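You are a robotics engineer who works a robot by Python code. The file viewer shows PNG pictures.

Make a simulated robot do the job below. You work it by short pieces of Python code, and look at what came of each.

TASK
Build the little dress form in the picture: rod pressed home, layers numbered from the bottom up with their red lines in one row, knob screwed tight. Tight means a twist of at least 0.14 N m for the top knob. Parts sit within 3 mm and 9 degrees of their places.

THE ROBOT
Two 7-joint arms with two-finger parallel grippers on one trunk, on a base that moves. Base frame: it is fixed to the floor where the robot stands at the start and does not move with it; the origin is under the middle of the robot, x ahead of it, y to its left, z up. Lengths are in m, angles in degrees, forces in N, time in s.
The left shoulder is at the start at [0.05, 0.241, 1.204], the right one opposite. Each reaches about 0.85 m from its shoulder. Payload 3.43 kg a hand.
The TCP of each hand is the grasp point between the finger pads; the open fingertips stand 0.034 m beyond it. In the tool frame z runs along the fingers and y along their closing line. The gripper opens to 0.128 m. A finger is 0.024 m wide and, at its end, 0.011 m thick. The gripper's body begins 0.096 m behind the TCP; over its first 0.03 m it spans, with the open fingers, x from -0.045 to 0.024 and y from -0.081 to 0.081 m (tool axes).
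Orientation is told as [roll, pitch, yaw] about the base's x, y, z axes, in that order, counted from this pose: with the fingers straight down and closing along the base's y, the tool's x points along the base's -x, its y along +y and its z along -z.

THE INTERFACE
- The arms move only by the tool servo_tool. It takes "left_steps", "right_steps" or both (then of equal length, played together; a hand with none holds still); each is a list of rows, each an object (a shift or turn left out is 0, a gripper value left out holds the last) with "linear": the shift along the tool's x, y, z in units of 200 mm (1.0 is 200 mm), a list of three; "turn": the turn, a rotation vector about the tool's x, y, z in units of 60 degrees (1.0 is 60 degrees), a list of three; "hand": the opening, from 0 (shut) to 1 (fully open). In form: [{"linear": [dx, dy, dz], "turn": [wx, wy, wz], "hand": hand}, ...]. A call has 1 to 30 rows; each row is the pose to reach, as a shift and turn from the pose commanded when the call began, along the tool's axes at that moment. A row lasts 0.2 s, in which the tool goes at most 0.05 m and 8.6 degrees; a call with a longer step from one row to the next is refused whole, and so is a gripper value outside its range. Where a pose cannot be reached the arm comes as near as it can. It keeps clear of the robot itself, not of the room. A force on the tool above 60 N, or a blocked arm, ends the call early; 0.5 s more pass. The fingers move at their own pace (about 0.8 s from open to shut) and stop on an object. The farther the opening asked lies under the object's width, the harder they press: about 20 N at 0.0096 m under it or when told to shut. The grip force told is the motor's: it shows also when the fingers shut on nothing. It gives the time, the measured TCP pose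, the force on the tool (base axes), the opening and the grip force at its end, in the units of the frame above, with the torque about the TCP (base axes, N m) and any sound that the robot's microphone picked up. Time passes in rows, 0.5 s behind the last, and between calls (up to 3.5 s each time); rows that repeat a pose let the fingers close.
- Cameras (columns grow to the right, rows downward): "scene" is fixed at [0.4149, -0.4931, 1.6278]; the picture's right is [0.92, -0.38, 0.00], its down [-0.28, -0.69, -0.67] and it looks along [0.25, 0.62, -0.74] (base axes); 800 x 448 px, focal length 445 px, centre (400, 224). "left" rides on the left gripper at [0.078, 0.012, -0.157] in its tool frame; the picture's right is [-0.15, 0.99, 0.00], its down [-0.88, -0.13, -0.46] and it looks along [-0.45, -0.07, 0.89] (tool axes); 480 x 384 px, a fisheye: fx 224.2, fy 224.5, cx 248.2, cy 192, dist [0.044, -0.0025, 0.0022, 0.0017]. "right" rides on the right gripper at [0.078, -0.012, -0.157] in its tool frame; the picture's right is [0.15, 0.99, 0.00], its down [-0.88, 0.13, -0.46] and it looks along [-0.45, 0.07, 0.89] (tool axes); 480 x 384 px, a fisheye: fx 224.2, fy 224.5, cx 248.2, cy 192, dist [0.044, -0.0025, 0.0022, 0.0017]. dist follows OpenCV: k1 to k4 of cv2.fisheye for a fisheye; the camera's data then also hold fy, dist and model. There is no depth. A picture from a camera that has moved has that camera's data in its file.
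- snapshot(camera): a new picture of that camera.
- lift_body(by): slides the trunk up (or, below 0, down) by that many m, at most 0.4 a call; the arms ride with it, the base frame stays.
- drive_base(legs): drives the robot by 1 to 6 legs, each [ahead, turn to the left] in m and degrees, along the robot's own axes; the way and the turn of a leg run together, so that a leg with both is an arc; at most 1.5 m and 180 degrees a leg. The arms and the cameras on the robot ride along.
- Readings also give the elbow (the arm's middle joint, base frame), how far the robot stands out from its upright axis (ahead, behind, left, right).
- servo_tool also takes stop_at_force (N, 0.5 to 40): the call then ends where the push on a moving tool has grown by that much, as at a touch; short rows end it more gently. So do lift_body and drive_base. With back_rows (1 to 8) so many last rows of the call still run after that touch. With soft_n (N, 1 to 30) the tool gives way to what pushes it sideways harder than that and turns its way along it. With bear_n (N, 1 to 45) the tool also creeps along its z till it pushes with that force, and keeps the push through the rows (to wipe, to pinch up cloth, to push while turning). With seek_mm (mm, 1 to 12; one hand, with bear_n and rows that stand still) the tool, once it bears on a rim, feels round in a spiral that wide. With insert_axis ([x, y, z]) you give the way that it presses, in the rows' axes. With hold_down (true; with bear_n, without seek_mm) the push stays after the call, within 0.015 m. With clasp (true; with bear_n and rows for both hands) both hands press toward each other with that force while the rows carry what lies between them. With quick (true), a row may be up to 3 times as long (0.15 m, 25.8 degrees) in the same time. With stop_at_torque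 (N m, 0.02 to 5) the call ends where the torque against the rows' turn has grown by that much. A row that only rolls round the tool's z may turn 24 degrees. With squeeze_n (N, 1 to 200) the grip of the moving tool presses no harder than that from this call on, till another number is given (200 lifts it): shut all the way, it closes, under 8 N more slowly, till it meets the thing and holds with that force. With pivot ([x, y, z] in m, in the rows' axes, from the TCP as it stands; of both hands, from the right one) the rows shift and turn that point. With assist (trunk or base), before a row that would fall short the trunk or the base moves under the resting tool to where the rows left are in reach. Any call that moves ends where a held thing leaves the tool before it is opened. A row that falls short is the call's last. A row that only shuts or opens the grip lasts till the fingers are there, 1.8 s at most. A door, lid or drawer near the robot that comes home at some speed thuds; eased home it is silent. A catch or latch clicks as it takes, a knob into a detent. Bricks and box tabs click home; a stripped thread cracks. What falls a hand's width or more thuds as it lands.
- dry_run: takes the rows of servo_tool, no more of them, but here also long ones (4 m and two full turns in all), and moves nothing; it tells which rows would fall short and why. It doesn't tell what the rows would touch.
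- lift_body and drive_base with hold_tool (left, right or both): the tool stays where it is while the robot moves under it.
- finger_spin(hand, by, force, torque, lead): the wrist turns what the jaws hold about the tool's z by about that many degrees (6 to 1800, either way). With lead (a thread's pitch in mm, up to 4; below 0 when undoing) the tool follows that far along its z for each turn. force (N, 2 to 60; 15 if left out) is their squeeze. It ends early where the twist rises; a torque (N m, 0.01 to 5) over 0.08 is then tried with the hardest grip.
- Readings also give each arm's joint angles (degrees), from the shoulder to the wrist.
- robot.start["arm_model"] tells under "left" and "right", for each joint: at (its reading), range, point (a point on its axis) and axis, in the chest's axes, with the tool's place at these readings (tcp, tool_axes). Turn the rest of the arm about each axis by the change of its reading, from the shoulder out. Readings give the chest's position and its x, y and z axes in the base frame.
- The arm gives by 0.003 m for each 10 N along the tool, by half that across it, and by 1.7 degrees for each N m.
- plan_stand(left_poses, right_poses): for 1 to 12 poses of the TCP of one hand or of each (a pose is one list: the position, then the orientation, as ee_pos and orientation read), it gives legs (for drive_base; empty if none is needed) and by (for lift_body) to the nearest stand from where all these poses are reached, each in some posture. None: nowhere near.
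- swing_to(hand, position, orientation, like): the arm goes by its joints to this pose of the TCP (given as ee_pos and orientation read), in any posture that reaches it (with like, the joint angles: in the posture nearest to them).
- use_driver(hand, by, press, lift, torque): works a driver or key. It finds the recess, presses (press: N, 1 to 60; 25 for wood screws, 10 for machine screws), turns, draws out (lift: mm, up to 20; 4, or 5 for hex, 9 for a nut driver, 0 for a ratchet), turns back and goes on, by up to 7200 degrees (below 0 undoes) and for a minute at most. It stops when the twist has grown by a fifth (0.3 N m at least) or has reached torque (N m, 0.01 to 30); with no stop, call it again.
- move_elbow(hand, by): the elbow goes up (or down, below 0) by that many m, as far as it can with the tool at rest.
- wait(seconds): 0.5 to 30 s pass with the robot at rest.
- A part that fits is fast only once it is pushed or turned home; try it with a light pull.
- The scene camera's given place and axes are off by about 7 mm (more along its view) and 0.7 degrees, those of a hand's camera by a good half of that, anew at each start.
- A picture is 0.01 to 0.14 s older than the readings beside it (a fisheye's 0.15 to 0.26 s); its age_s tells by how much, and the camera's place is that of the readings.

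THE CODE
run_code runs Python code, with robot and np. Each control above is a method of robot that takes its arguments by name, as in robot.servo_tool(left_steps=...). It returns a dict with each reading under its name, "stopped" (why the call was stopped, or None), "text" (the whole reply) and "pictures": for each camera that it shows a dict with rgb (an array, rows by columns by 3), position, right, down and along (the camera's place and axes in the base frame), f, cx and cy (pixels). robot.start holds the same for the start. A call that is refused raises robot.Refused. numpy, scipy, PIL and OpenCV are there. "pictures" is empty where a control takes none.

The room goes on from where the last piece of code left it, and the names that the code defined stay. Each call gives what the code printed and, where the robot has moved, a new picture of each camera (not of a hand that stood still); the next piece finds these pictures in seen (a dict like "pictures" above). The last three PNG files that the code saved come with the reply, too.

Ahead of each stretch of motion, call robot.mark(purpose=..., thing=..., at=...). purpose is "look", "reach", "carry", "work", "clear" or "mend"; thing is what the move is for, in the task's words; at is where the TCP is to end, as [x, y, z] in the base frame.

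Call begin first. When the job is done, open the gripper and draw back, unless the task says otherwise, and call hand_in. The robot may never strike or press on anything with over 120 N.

Request:
begin()

```text
The code runs in /workdir/runs/start0.
time: 0.0
left_ee_pos: [0.3638, 0.2454, 1.0853]
left_orientation: [0.0, 0.0, 0.0]
left_ft_force: [-0.2, -0.3, 0.2]
left_moment: [-0.04, 0.01, 0.0]
left_width: 0.128
left_gripper_force: 0.2
left_joint angles: [-30.4, 130.5, 42.6, 120.8, 122.1, -77.0, 51.9]
left_elbow: [0.1711, 0.4677, 1.3773]
right_ee_pos: [0.3699, -0.0409, 1.1146]
right_orientation: [0.0, 0.0, 0.0]
right_ft_force: [-0.1, -0.1, 0.0]
right_moment: [0.01, 0.01, 0.0]
right_width: 0.128
right_gripper_force: 0.2
right_joint angles: [101.7, 20.1, -75.3, 104.5, -74.2, 104.9, -92.1]
right_elbow: [0.3408, -0.3295, 1.2694]
trunk travel left (down, up): [-0.375, 0.026]
robot x, y, heading: [0.0013, 0.0006, -0.2]
stands out: [0.416, 0.28, 0.541, 0.389]
chest position: [0.0007, 0.0005, 1.203]
chest axes: [[1.0, 0.0, 0.0], [0.0, 1.0, 0.0], [0.0, 0.0, 1.0]]
at 0 s; pictures: scene, right, left
```

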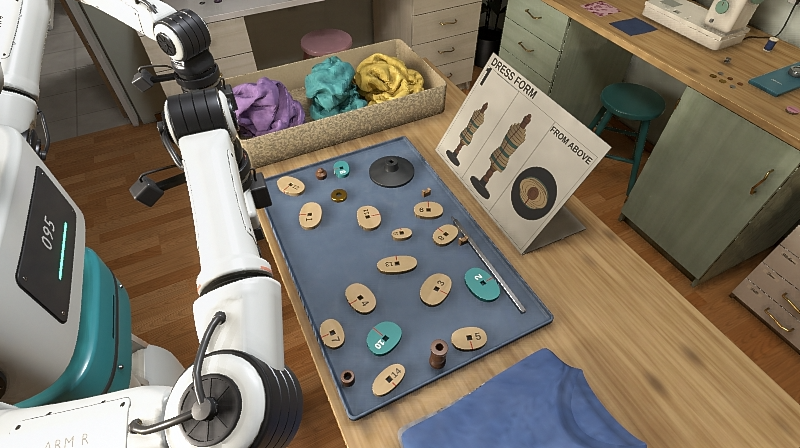

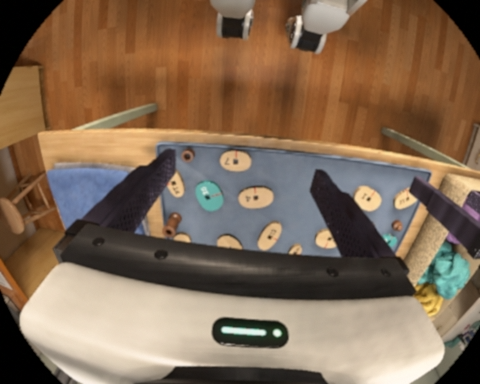

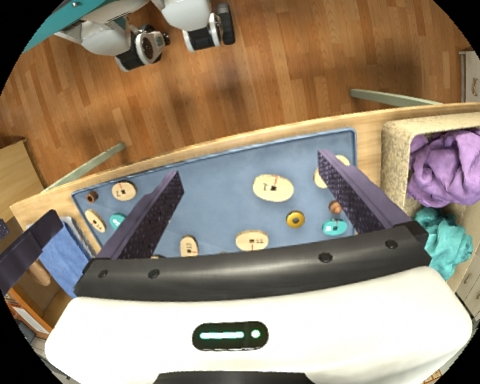

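```python
from PIL import Image
import os, json
print(robot.start.keys())
for k,v in robot.start.items():
    if k not in('pictures',): print(k, v)
P=robot.start['pictures']
for k,v in P.items():
    print(k,{a:b for a,b in v.items() if a!='rgb'})
def crop(img,box,s,name):
    im=Image.fromarray(img).crop(box)
    im=im.resize((int(im.width*s),int(im.height*s)),Image.LANCZOS); im.save(name)
crop(P['scene']['rgb'],(425,45,620,260),5,'card.png')
crop(P['scene']['rgb'],(255,125,565,430),4,'tray.png')
print(os.listdir('.'))
```

```text
dict_keys(['stopped', 'text', 'time', 'left_ee_pos', 'left_orientation', 'left_ft_force', 'left_moment', 'left_width', 'left_gripper_force', 'left_joint angles', 'left_elbow', 'right_ee_pos', 'right_orientation', 'right_ft_force', 'right_moment', 'right_width', 'right_gripper_force', 'right_joint angles', 'right_elbow', 'trunk travel left (down, up)', 'robot x, y, heading', 'stands out', 'chest position', 'chest axes', 'pictures', 'arm_model'])
stopped None
text time: 0.0
left_ee_pos: [0.3638, 0.2454, 1.0853]
left_orientation: [0.0, 0.0, 0.0]
left_ft_force: [-0.2, -0.3, 0.2]
left_moment: [-0.04, 0.01, 0.0]
left_width: 0.128
left_gripper_force: 0.2
left_joint angles: [-30.4, 130.5, 42.6, 120.8, 122.1, -77.0, 51.9]
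left_elbow: [0.1711, 0.4677, 1.3773]
right_ee_pos: [0.3699, -0.0409, 1.1146]
right_orientation: [0.0, 0.0, 0.0]
right_ft_force: [-0.1, -0.1, 0.0]
right_moment: [0.01, 0.01, 0.0]
right_width: 0.128
right_gripper_force: 0.2
right_joint angles: [101.7, 20.1, -75.3, 104.5, -74.2, 104.9, -92.1]
right_elbow: [0.3408, -0.3295, 1.2694]
trunk travel left (down, up): [-0.375, 0.026]
robot x, y, heading: [0.0013, 0.0006, -0.2]
stands out: [0.416, 0.28, 0.541, 0.389]
chest position: [0.0007, 0.0005, 1.203]
chest axes: [[1.0, 0.0, 0.0], [0.0, 1.0, 0.0], [0.0, 0.0, 1.0]]
time 0.0
left_ee_pos [0.3638, 0.2454, 1.0853]
left_orientation [0.0, 0.0, 0.0]
left_ft_force [-0.2, -0.3, 0.2]
left_moment [-0.04, 0.01, 0.0]
left_width 0.128
left_gripper_force 0.2
left_joint angles [-30.4, 130.5, 42.6, 120.8, 122.1, -77.0, 51.9]
left_elbow [0.1711, 0.4677, 1.3773]
right_ee_pos [0.3699, -0.0409, 1.1146]
right_orientation [0.0, 0.0, 0.0]
right_ft_force [-0.1, -0.1, 0.0]
right_moment [0.01, 0.01, 0.0]
right_width 0.128
right_gripper_force 0.2
right_joint angles [101.7, 20.1, -75.3, 104.5, -74.2, 104.9, -92.1]
right_elbow [0.3408, -0.3295, 1.2694]
trunk travel left (down, up) [-0.375, 0.026]
robot x, y, heading [0.0013, 0.0006, -0.2]
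stands out [0.416, 0.28, 0.541, 0.389]
chest position [0.0007, 0.0005, 1.203]
chest axes [[1.0, 0.0, 0.0], [0.0, 1.0, 0.0], [0.0, 0.0, 1.0]]
arm_model {'left': {'at': [-30.38, 130.48, 42.6, 120.81, 122.12, -76.97, 51.89], 'range': [[-66.0, 170.0], [-23.0, 147.0], [-147.0, 147.0], [2.0, 144.0], [-164.0, 164.0], [-115.0, 115.0], [-172.0, 172.0]], 'point': [[0.05, 0.1768, 0.0], [0.05, 0.2412, 0.0], [0.0805, 0.3119, 0.0521], [0.1697, 0.4682, 0.175], [0.2422, 0.4031, 0.1638], [0.3648, 0.2467, 0.1179], [0.3648, 0.2466, 0.0629]], 'axis': [[0.0, -1.0, 0.0], [0.8627, 0.0, -0.5058], [-0.3283, -0.7607, -0.56], [0.3007, 0.4779, -0.8254], [-0.6009, 0.7669, 0.2251], [-0.7871, -0.6168, 0.0004], [0.0001, 0.0005, 1.0]], 'slides': [False, False, False, False, False, False, False], 'tcp': [0.3648, 0.2465, -0.1181], 'tool_axes': [[-1.0, 0.0005, 0.0001], [0.0005, 1.0, -0.0005], [-0.0001, -0.0005, -1.0]]}, 'right': {'at': [101.68, 20.08, -75.34, 104.51, -74.19, 104.92, -92.07], 'range': [[-66.0, 170.0], [-23.0, 147.0], [-147.0, 147.0], [2.0, 144.0], [-164.0, 164.0], [-115.0, 115.0], [-172.0, 172.0]], 'point': [[0.05, -0.1767, 0.0], [0.05, -0.2411, 0.0], [0.1355, -0.2731, 0.0177], [0.3406, -0.3294, 0.0652], [0.3631, -0.2388, 0.0952], [0.3703, -0.0418, 0.1477], [0.3703, -0.0418, 0.0927]], 'axis': [[0.0, -1.0, 0.0], [0.2024, 0.0, -0.9793], [0.9198, -0.3433, 0.1901], [-0.281, -0.2377, 0.9298], [0.0349, 0.9657, 0.2575], [-0.9993, 0.0361, 0.0002], [-0.0002, -0.0001, -1.0]], 'slides': [False, False, False, False, False, False, False], 'tcp': [0.3702, -0.0418, -0.0883], 'tool_axes': [[-1.0, -0.0001, 0.0002], [-0.0001, 1.0, -0.0001], [-0.0002, -0.0001, -1.0]]}}
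scene {'position': array([ 0.4149, -0.4931,  1.6278]), 'right': array([ 0.9244, -0.3814,  0.    ]), 'down': array([-0.284 , -0.6883, -0.6675]), 'along': array([ 0.2546,  0.617 , -0.7446]), 'f': 444.6, 'cx': 400.0, 'cy': 224.0, 'age_s': 0.054}
right {'position': array([ 0.2927, -0.0531,  1.2723]), 'right': array([-1.457e-01,  9.893e-01,  2.000e-04]), 'down': array([0.8812, 0.1297, 0.4545]), 'along': array([ 0.4497,  0.0664, -0.8907]), 'f': 224.2, 'cx': 248.2, 'cy': 192.0, 'fy': 224.5, 'dist': array([ 0.044 , -0.0025,  0.0022,  0.0017]), 'model': 'fisheye', 'age_s': 0.199}
left {'position': array([0.2874, 0.2582, 1.2427]), 'right': array([1.466e-01, 9.892e-01, 7.000e-04]), 'down': array([ 0.8809, -0.1309,  0.4549]), 'along': array([ 0.4501, -0.0661, -0.8905]), 'f': 224.2, 'cx': 248.2, 'cy': 192.0, 'fy': 224.5, 'dist': array([ 0.044 , -0.0025,  0.0022,  0.0017]), 'model': 'fisheye', 'age_s': 0.174}
['now.json', '.link', 'tray.png', '.new', '.mark', '.shown', 'card.png', 'printed.txt', 'pics']
at 0 s; pictures: card.png, tray.png
```

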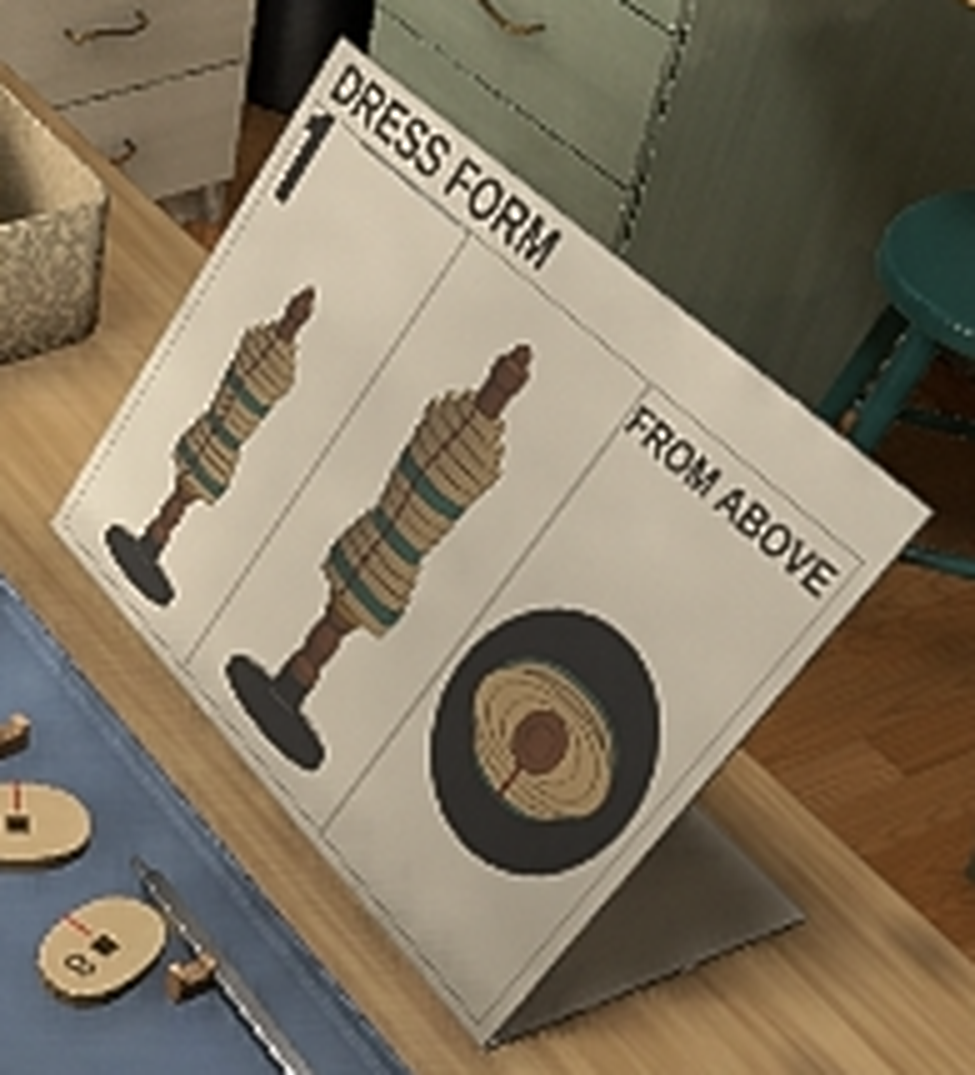

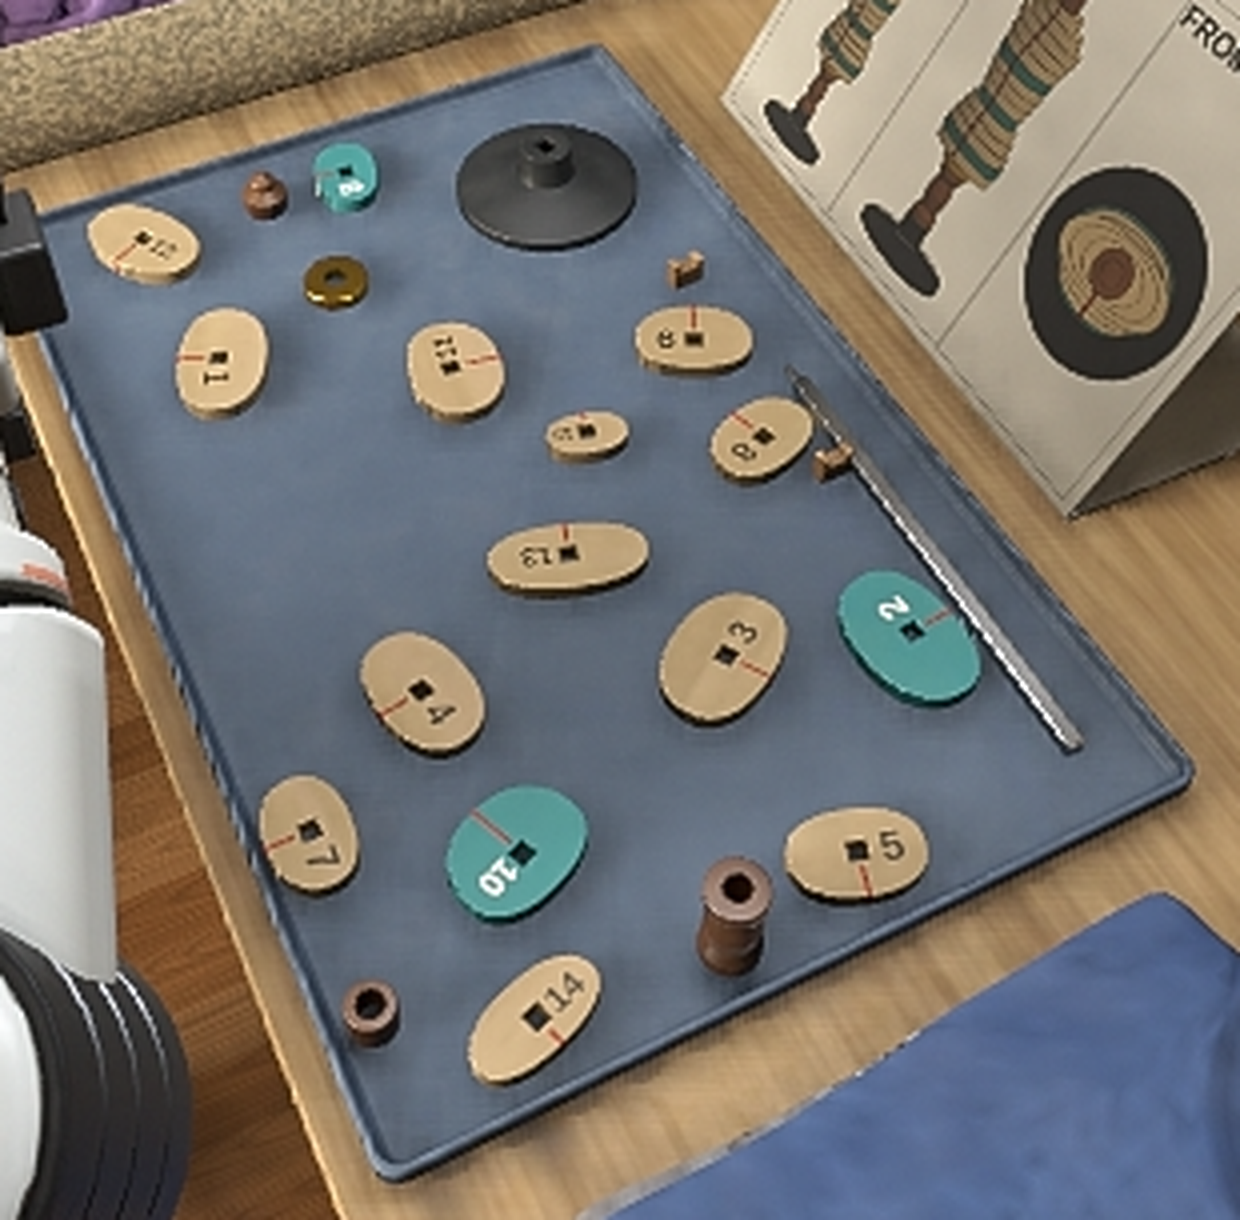

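```python
import cv2
def avg(cam,n=8):
    ims=[];
    for i in range(n):
        r=robot.snapshot(camera=cam); p=r['pictures'][cam]; ims.append(p['rgb'].astype(float))
    p=dict(p); p['rgb']=np.clip(np.mean(ims,0),0,255).astype(np.uint8); 
    return p, np.std(ims,0).mean(), r
S0,sd,r=avg('scene'); print(sd, r['text'])
R0,sd,r=avg('right',4); print(sd)
L0,sd,r=avg('left',4); print(sd)
src=np.float32([[425+342/5,45+38/5],[425+933/5,45+512/5],[425+487/5,45+1047/5],[425+52/5,45+522/5]])
dst=np.float32([[0,0],[1500,0],[1500,1050],[0,1050]])
H=cv2.getPerspectiveTransform(src-0.5,dst)
Image.fromarray(cv2.warpPerspective(S0['rgb'],H,(1500,1050),flags=cv2.INTER_CUBIC)).save('card.png')
crop(S0['rgb'],(400,170,540,325),8,'rod.png')
crop(S0['rgb'],(270,140,430,230),8,'top.png')
```

```text
0.6884159125493549 taken
6.876778150964314
4.078640784632259
at 0 s; pictures: card.png, rod.png, top.png
```

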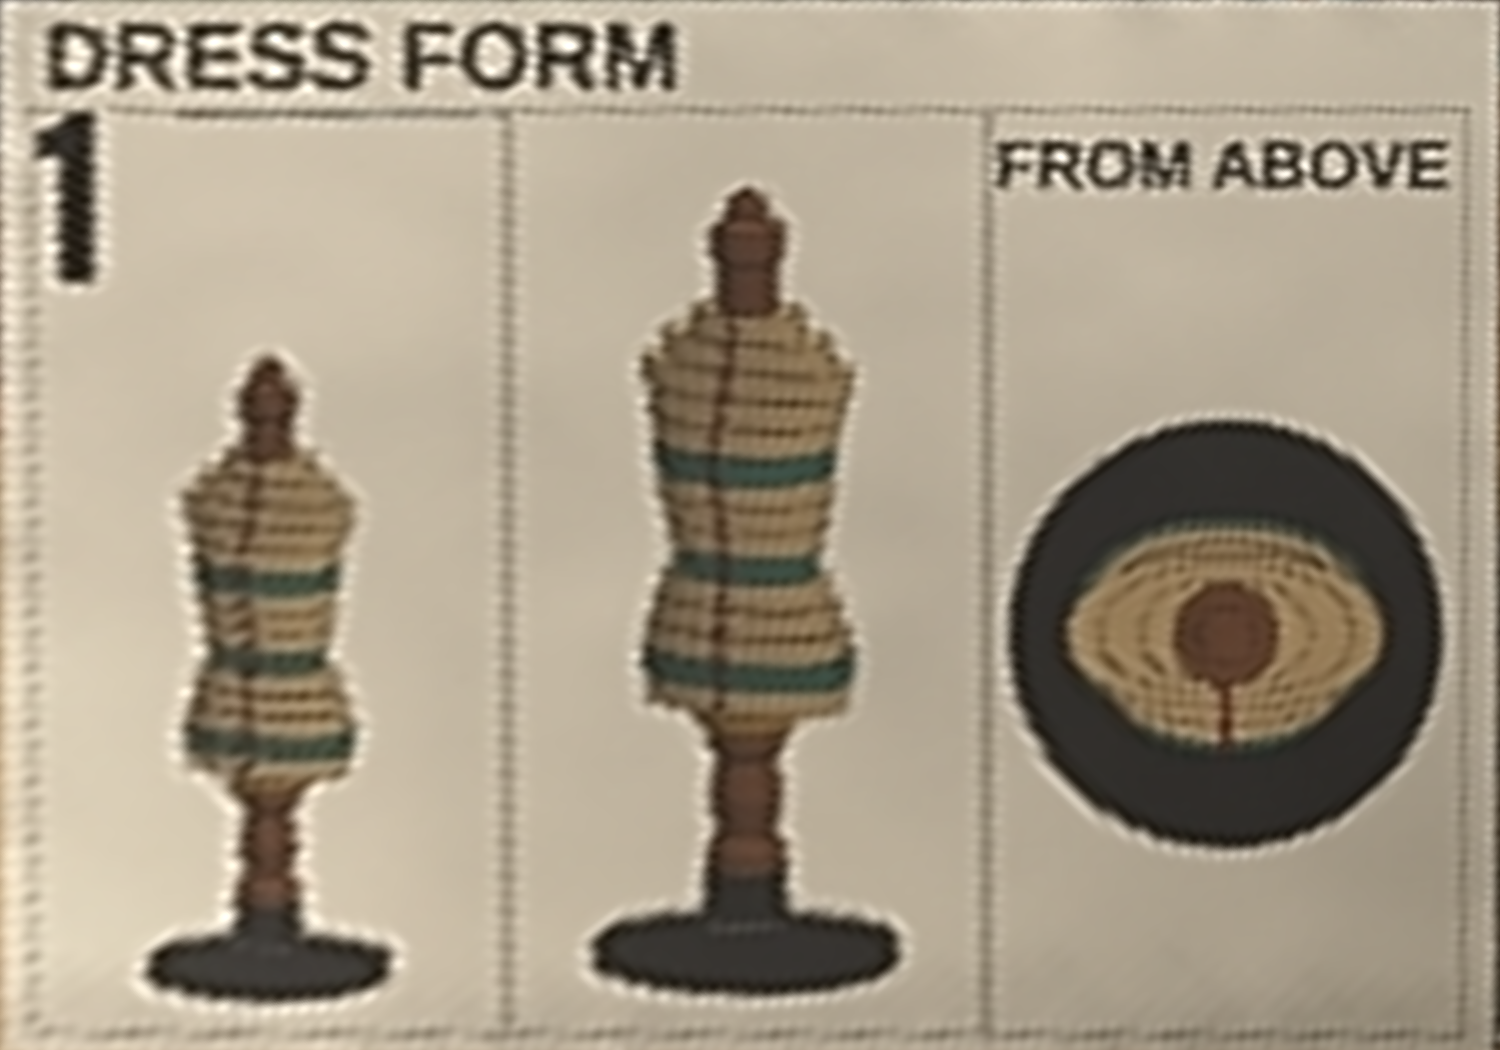

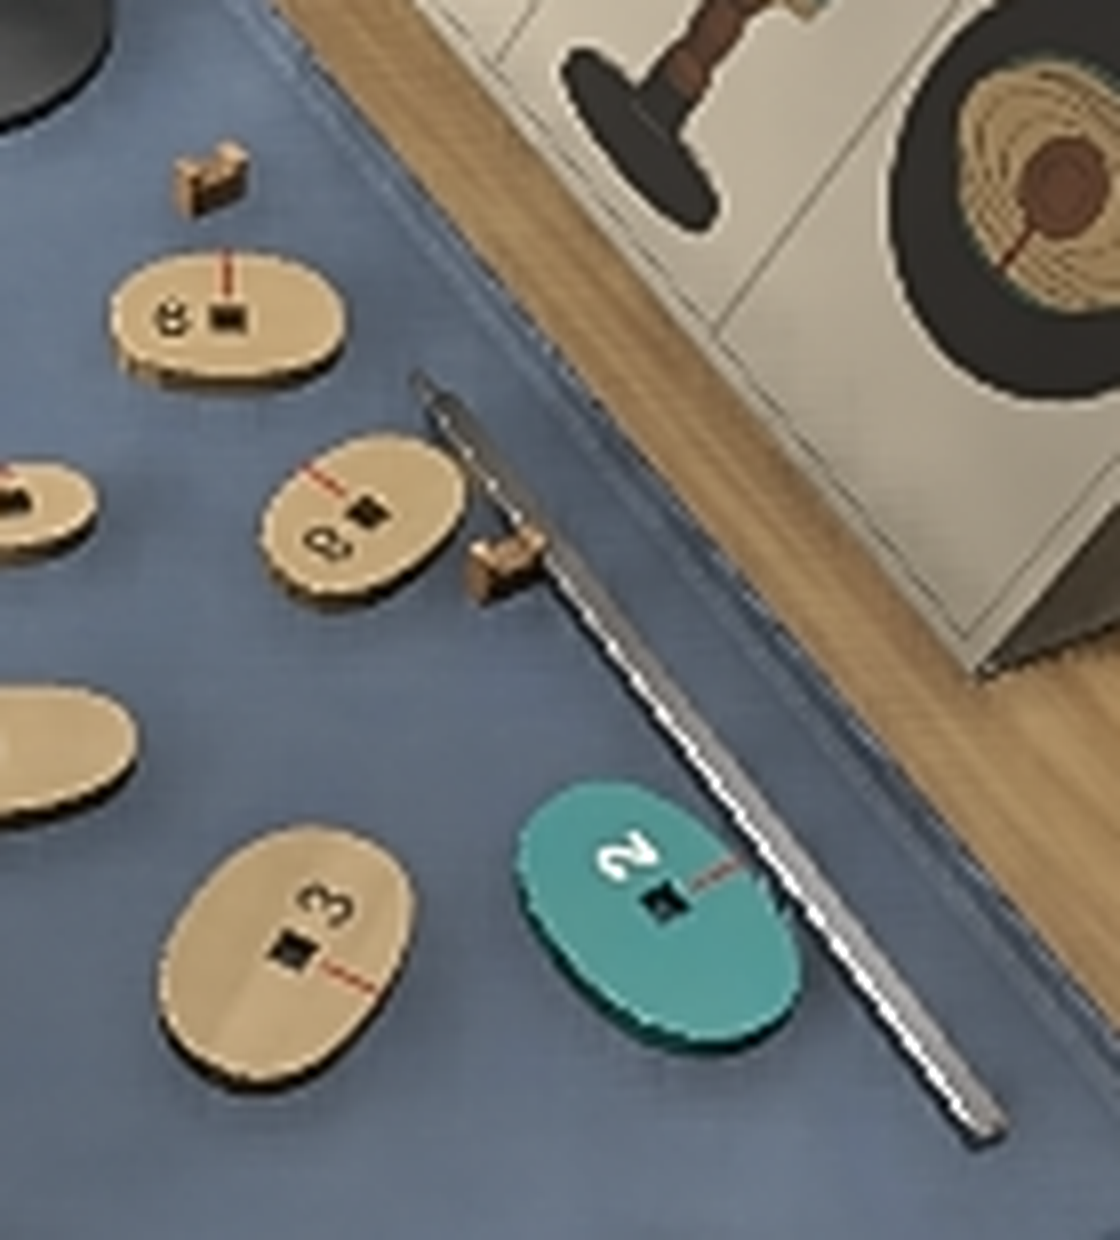

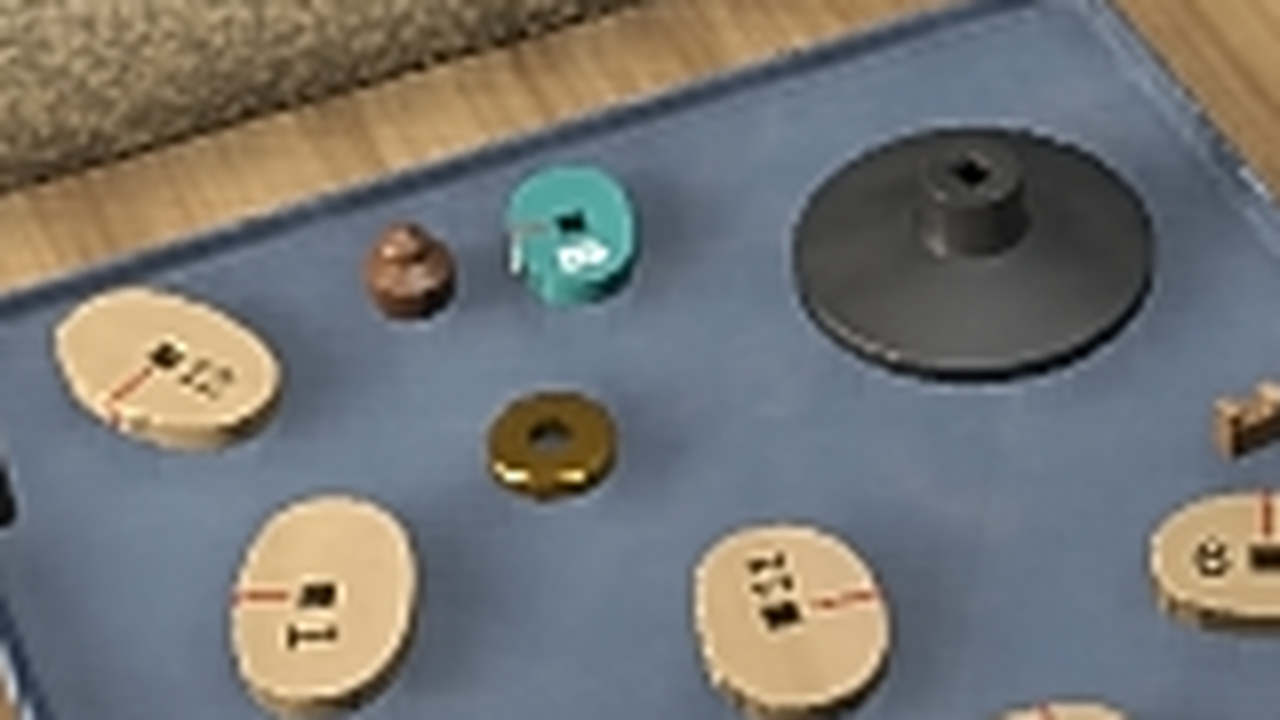

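```python
from scipy.spatial.transform import Rotation as Rot
def ray(p,u,v):
    x=(u-p['cx'])/p['f']; y=(v-p['cy'])/p.get('fy',p['f'])
    if p.get('model')=='fisheye':
        td=np.hypot(x,y); k=p['dist']; t=td
        for i in range(20):
            t2=t*t
            f=t*(1+k[0]*t2+k[1]*t2**2+k[2]*t2**3+k[3]*t2**4)-td
            df=1+3*k[0]*t2+5*k[1]*t2**2+7*k[2]*t2**3+9*k[3]*t2**4
            t-=f/df
        s=np.sin(t)/max(td,1e-12); d=np.array([x*s,y*s,np.cos(t)])
    else: d=np.array([x,y,1.0]); d/=np.linalg.norm(d)
    w=d[0]*np.array(p['right'])+d[1]*np.array(p['down'])+d[2]*np.array(p['along'])
    return w/np.linalg.norm(w)
def proj(p,X):
    X=np.asarray(X,float); D=X-np.array(p['position'])
    x=D@np.array(p['right']); y=D@np.array(p['down']); z=D@np.array(p['along'])
    if p.get('model')=='fisheye':
        r=np.hypot(x,y); t=np.arctan2(r,z); k=p['dist']; t2=t*t
        td=t*(1+k[0]*t2+k[1]*t2**2+k[2]*t2**3+k[3]*t2**4); s=td/np.maximum(r,1e-12)
        return np.stack([p['cx']+p['f']*x*s,p['cy']+p['fy']*y*s],-1)
    return np.stack([p['cx']+p['f']*x/z,p['cy']+p['f']*y/z],-1)
def onz(p,u,v,z):
    d=ray(p,u,v); o=np.array(p['position']); return o+d*(z-o[2])/d[2]
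def tri(obs):
    A=np.zeros((3,3)); b=np.zeros(3)
    for p,u,v in obs:
        d=ray(p,u,v); M=np.eye(3)-np.outer(d,d); A+=M; b+=M@np.array(p['position'])
    X=np.linalg.solve(A,b)
    return X,[np.round(proj(p,X)-[u,v],1) for p,u,v in obs]
np.set_printoptions(precision=4,suppress=True,linewidth=150)
crop(R0['rgb'],(140,130,440,270),5,'r.png')
crop(L0['rgb'],(70,125,370,265),5,'l.png')
```

```text
at 0 s; pictures: r.png, l.png
```

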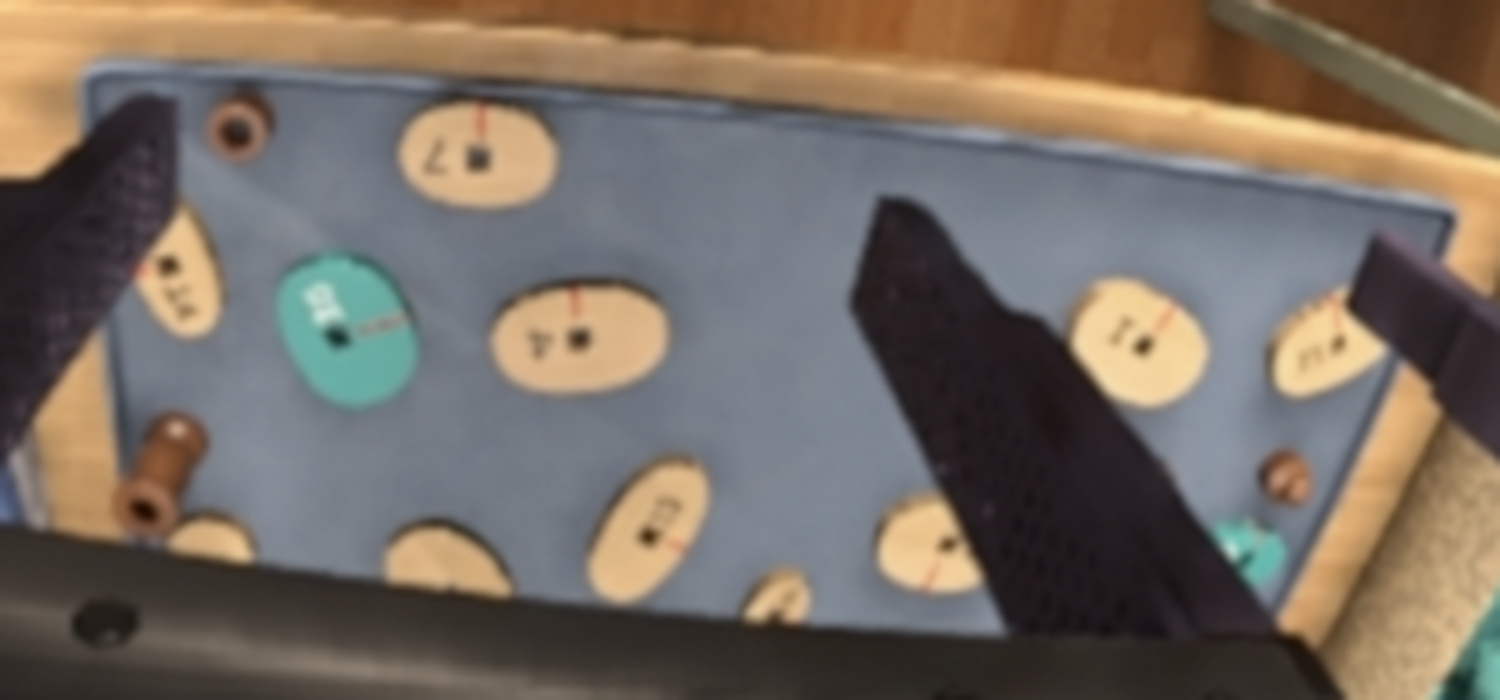

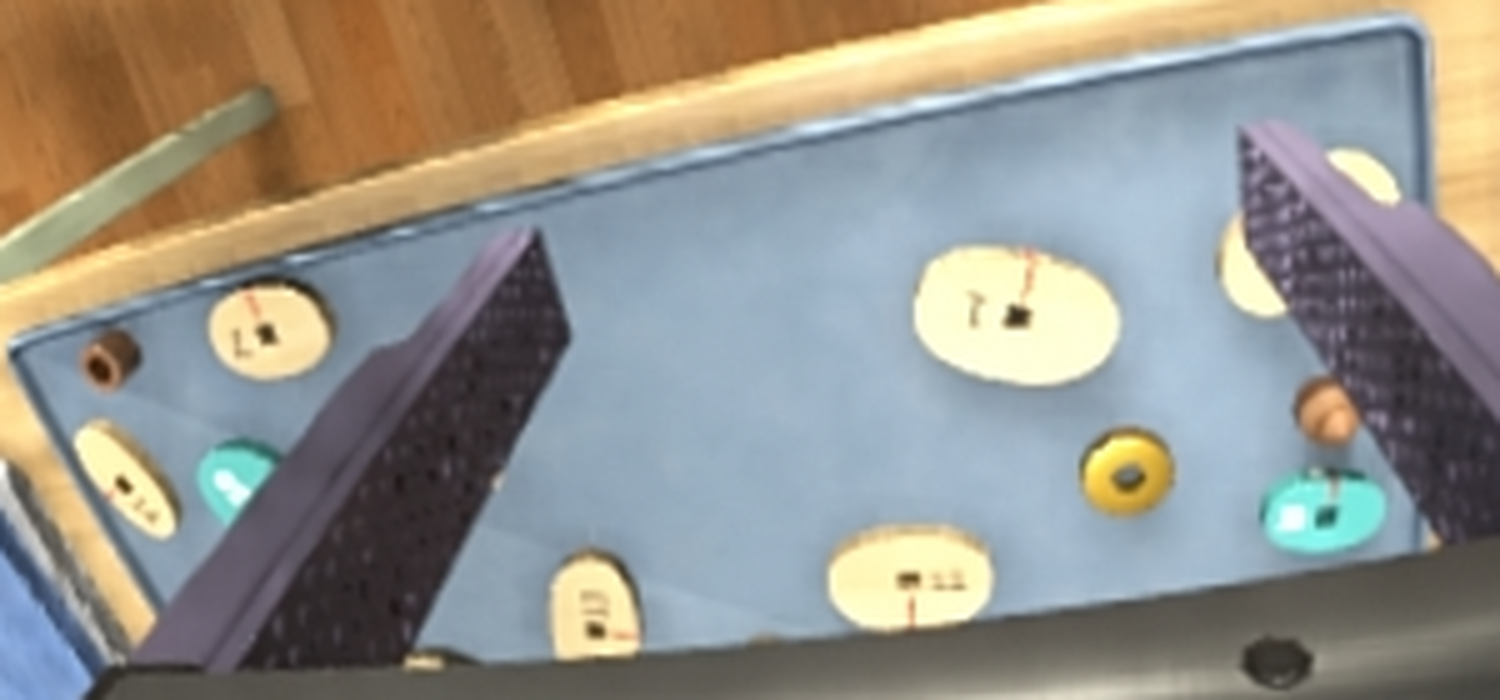

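```python
def s4(X,Y): return (255+X/4,125+Y/4)
def r5(X,Y): return (140+X/5,130+Y/5)
def l5(X,Y): return (70+X/5,125+Y/5)
pts={'7':[s4(310,831),r5(478,159),l5(266,335)],
'14':[s4(537,1017),r5(167,266),l5(124,485)],
'1':[s4(219,358),r5(1143,345),l5(1017,317)],
'13':[s4(568,553),r5(649,537),l5(596,630)],
'11':[s4(451,366),r5(948,545),l5(908,580)],
'4':[s4(421,690),r5(579,339),None],
'10':[s4(522,853),r5(337,336),None],
'12':[s4(144,238),r5(1338,345),None],
'6':[s4(346,172),None,l5(1326,516)],
'neck':[s4(370,1005),r5(236,133),l5(100,367)],
'stem':[s4(737,886),r5(144,510),None],
'brass':[s4(334,274),None,l5(1128,476)],
}
for k,v in pts.items():
    obs=[(p,*q) for p,q in zip((S0,R0,L0),v) if q is not None]
    X,e=tri(obs); s=''
    if v[1] and v[2]: s=tri(obs[1:])[0]
    print(k,X,e,s)
def ortho(p,z,x0,x1,y0,y1,res=0.0005):
    xs=np.arange(x1,x0,-res); ys=np.arange(y1,y0,-res)
    XX,YY=np.meshgrid(xs,ys,indexing='ij')
    uv=proj(p,np.stack([XX,YY,np.full_like(XX,z)],-1)).astype(np.float32)-0.5
    return cv2.remap(p['rgb'],uv[...,0],uv[...,1],cv2.INTER_CUBIC)
```

```text
7 [ 0.4522 -0.0528  0.8329] [array([-0.5,  1.7]), array([1.5, 1.7]), array([-0.7, -0.2])] [ 0.4537 -0.0563  0.8258]
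14 [ 0.521  -0.1832  0.8331] [array([-0.3,  2.3]), array([2.2, 1.9]), array([-1.1, -0.3])] [ 0.5267 -0.1926  0.8201]
1 [0.4944 0.2797 0.8293] [array([0.1, 0.7]), array([0.7, 0.9]), array([-0.3, -0.5])] [0.4958 0.2802 0.8255]
13 [0.6355 0.0564 0.832 ] [array([0.4, 1.4]), array([1.7, 1. ]), array([-0.8, -0.2])] [0.6419 0.0542 0.8231]
11 [0.6233 0.2156 0.8315] [array([0.4, 1.1]), array([1.2, 0.9]), array([-0.5, -0.3])] [0.628  0.2159 0.8246]
4 [0.5274 0.0002 0.8379] [array([-0.9,  1.7]), array([0.7, 1.6])] 
10 [ 0.5417 -0.1065  0.8391] [array([-1.2,  2. ]), array([0.8, 1.8])] 
12 [0.4767 0.4061 0.8275] [array([0.1, 0.5]), array([0.4, 0.3])] 
6 [0.6193 0.4171 0.8318] [array([ 0.2, -0.5]), array([-0.4, -0.5])] 
neck [ 0.4513 -0.1521  0.8414] [array([-0.7,  2.3]), array([2. , 1.8]), array([-0.9,  0.1])] [ 0.4537 -0.1592  0.8311]
stem [ 0.6162 -0.183   0.8884] [array([-1.2,  2.5]), array([0.9, 2. ])] 
brass [0.5809 0.3226 0.8324] [array([-0.1,  0.2]), array([0.1, 0.2])]
at 0 s; pictures: none, as the robot has not moved
```

```python
def grid(im,x0,x1,y0,y1,res,step=0.05):
    im=im.copy()
    for x in np.arange(np.ceil(x0/step)*step,x1,step):
        r=int(round((x1-x)/res)); cv2.line(im,(0,r),(im.shape[1],r),(255,255,0),1); cv2.putText(im,'%.3f'%x,(2,r-2),0,0.45,(255,255,255),1)
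    for y in np.arange(np.ceil(y0/step)*step,y1,step):
        c=int(round((y1-y)/res)); cv2.line(im,(c,0),(c,im.shape[0]),(255,255,0),1); cv2.putText(im,'%.3f'%y,(c+2,14),0,0.45,(255,255,255),1)
    return im
B=(0.38,0.95,-0.28,0.52)
Image.fromarray(grid(ortho(S0,0.83,*B,0.0005),*B,0.0005)).save('map.png')
```

```text
at 0 s; pictures: map.png
```

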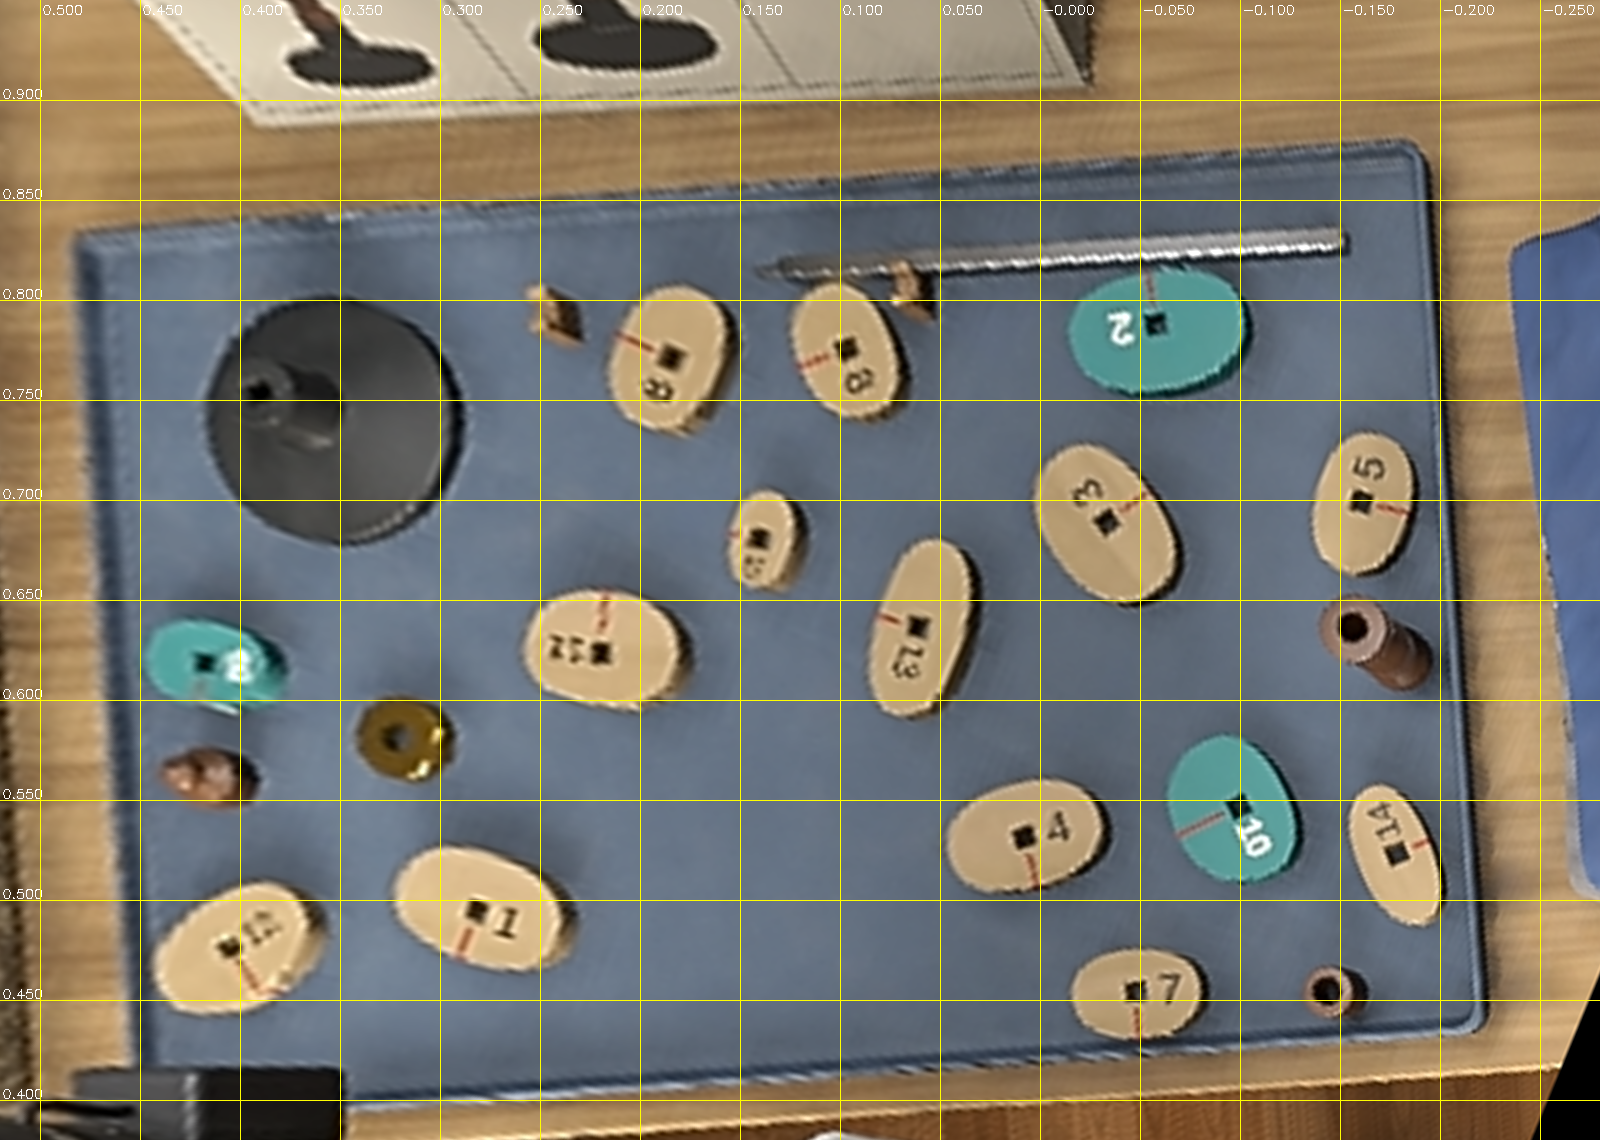

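```python
for uv in [(131,360),(125,320),(110,280),(84,215),(80,205),(60,180),(178,365),(150,343)]:
    d=ray(S0,*uv); o=S0['position']
    print(uv,[np.round(o+d*(y-o[1])/d[1],3) for y in (-0.1,0,0.1,0.2)])
print('wheels',onz(R0,235,38,0.05),onz(R0,308,52,0.05),onz(L0,140,68,0.05),onz(L0,205,50,0.05),onz(L0,228,42,0.05))
print('teal',[onz(L0,50,35,z) for z in (0.6,0.7,0.8,0.9)])
print('legs',onz(R0,157,106,0),onz(R0,385,132,0),onz(L0,352,94,0),onz(L0,124,146,0))
print('edge',[onz(S0,u,v,0.815) for u,v in [(347,447),(300,318),(260,215)]])
a=Image.fromarray(L0['rgb']).resize((960,768),Image.LANCZOS); b=Image.fromarray(R0['rgb']).resize((960,768),Image.LANCZOS)
w=Image.new('RGB',(1920,768)); w.paste(a,(0,0)); w.paste(b,(960,0)); w.save('lr.png')
B=(0.66,0.82,0.27,0.43)
Image.fromarray(grid(ortho(S0,0.86,*B,0.0002),*B,0.0002,0.02)).save('map.png')
```

```text
(131, 360) [array([ 0.173, -0.1  ,  1.042]), array([0.112, 0.   , 0.894]), array([0.05 , 0.1  , 0.745]), array([-0.011,  0.2  ,  0.596])]
(125, 320) [array([ 0.204, -0.1  ,  1.132]), array([0.15 , 0.   , 1.006]), array([0.096, 0.1  , 0.879]), array([0.042, 0.2  , 0.753])]
(110, 280) [array([ 0.221, -0.1  ,  1.21 ]), array([0.172, 0.   , 1.103]), array([0.122, 0.1  , 0.997]), array([0.073, 0.2  , 0.891])]
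(84, 215) [array([ 0.242, -0.1  ,  1.309]), array([ 0.198, -0.   ,  1.228]), array([0.154, 0.1  , 1.147]), array([0.11 , 0.2  , 1.066])]
(80, 205) [array([ 0.245, -0.1  ,  1.322]), array([ 0.201, -0.   ,  1.244]), array([0.158, 0.1  , 1.167]), array([0.115, 0.2  , 1.089])]
(60, 180) [array([ 0.244, -0.1  ,  1.355]), array([0.201, 0.   , 1.285]), array([0.157, 0.1  , 1.216]), array([0.114, 0.2  , 1.146])]
(178, 365) [array([ 0.217, -0.1  ,  0.99 ]), array([0.166, 0.   , 0.827]), array([0.116, 0.1  , 0.665]), array([0.065, 0.2  , 0.503])]
(150, 343) [array([ 0.208, -0.1  ,  1.067]), array([ 0.155, -0.   ,  0.924]), array([0.102, 0.1  , 0.782]), array([0.05 , 0.2  , 0.639])]
wheels [ 0.0555 -0.1553  0.05  ] [0.0608 0.2259 0.05  ] [ 0.0741 -0.2911  0.05  ] [0.0705 0.0727 0.05  ] [0.0521 0.1929 0.05  ]
teal [array([-0.0592, -0.3517,  0.6   ]), array([-0.0052, -0.2568,  0.7   ]), array([ 0.0487, -0.1619,  0.8   ]), array([ 0.1026, -0.067 ,  0.9   ])]
legs [ 0.4612 -0.5601  0.    ] [0.3871 0.8374 0.    ] [0.3883 0.8361 0.    ] [ 0.4854 -0.5498  0.    ]
edge [array([ 0.4164, -0.2542,  0.815 ]), array([0.4026, 0.0183, 0.815 ]), array([0.3807, 0.3419, 0.815 ])]
at 0 s; pictures: lr.png, map.png
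```

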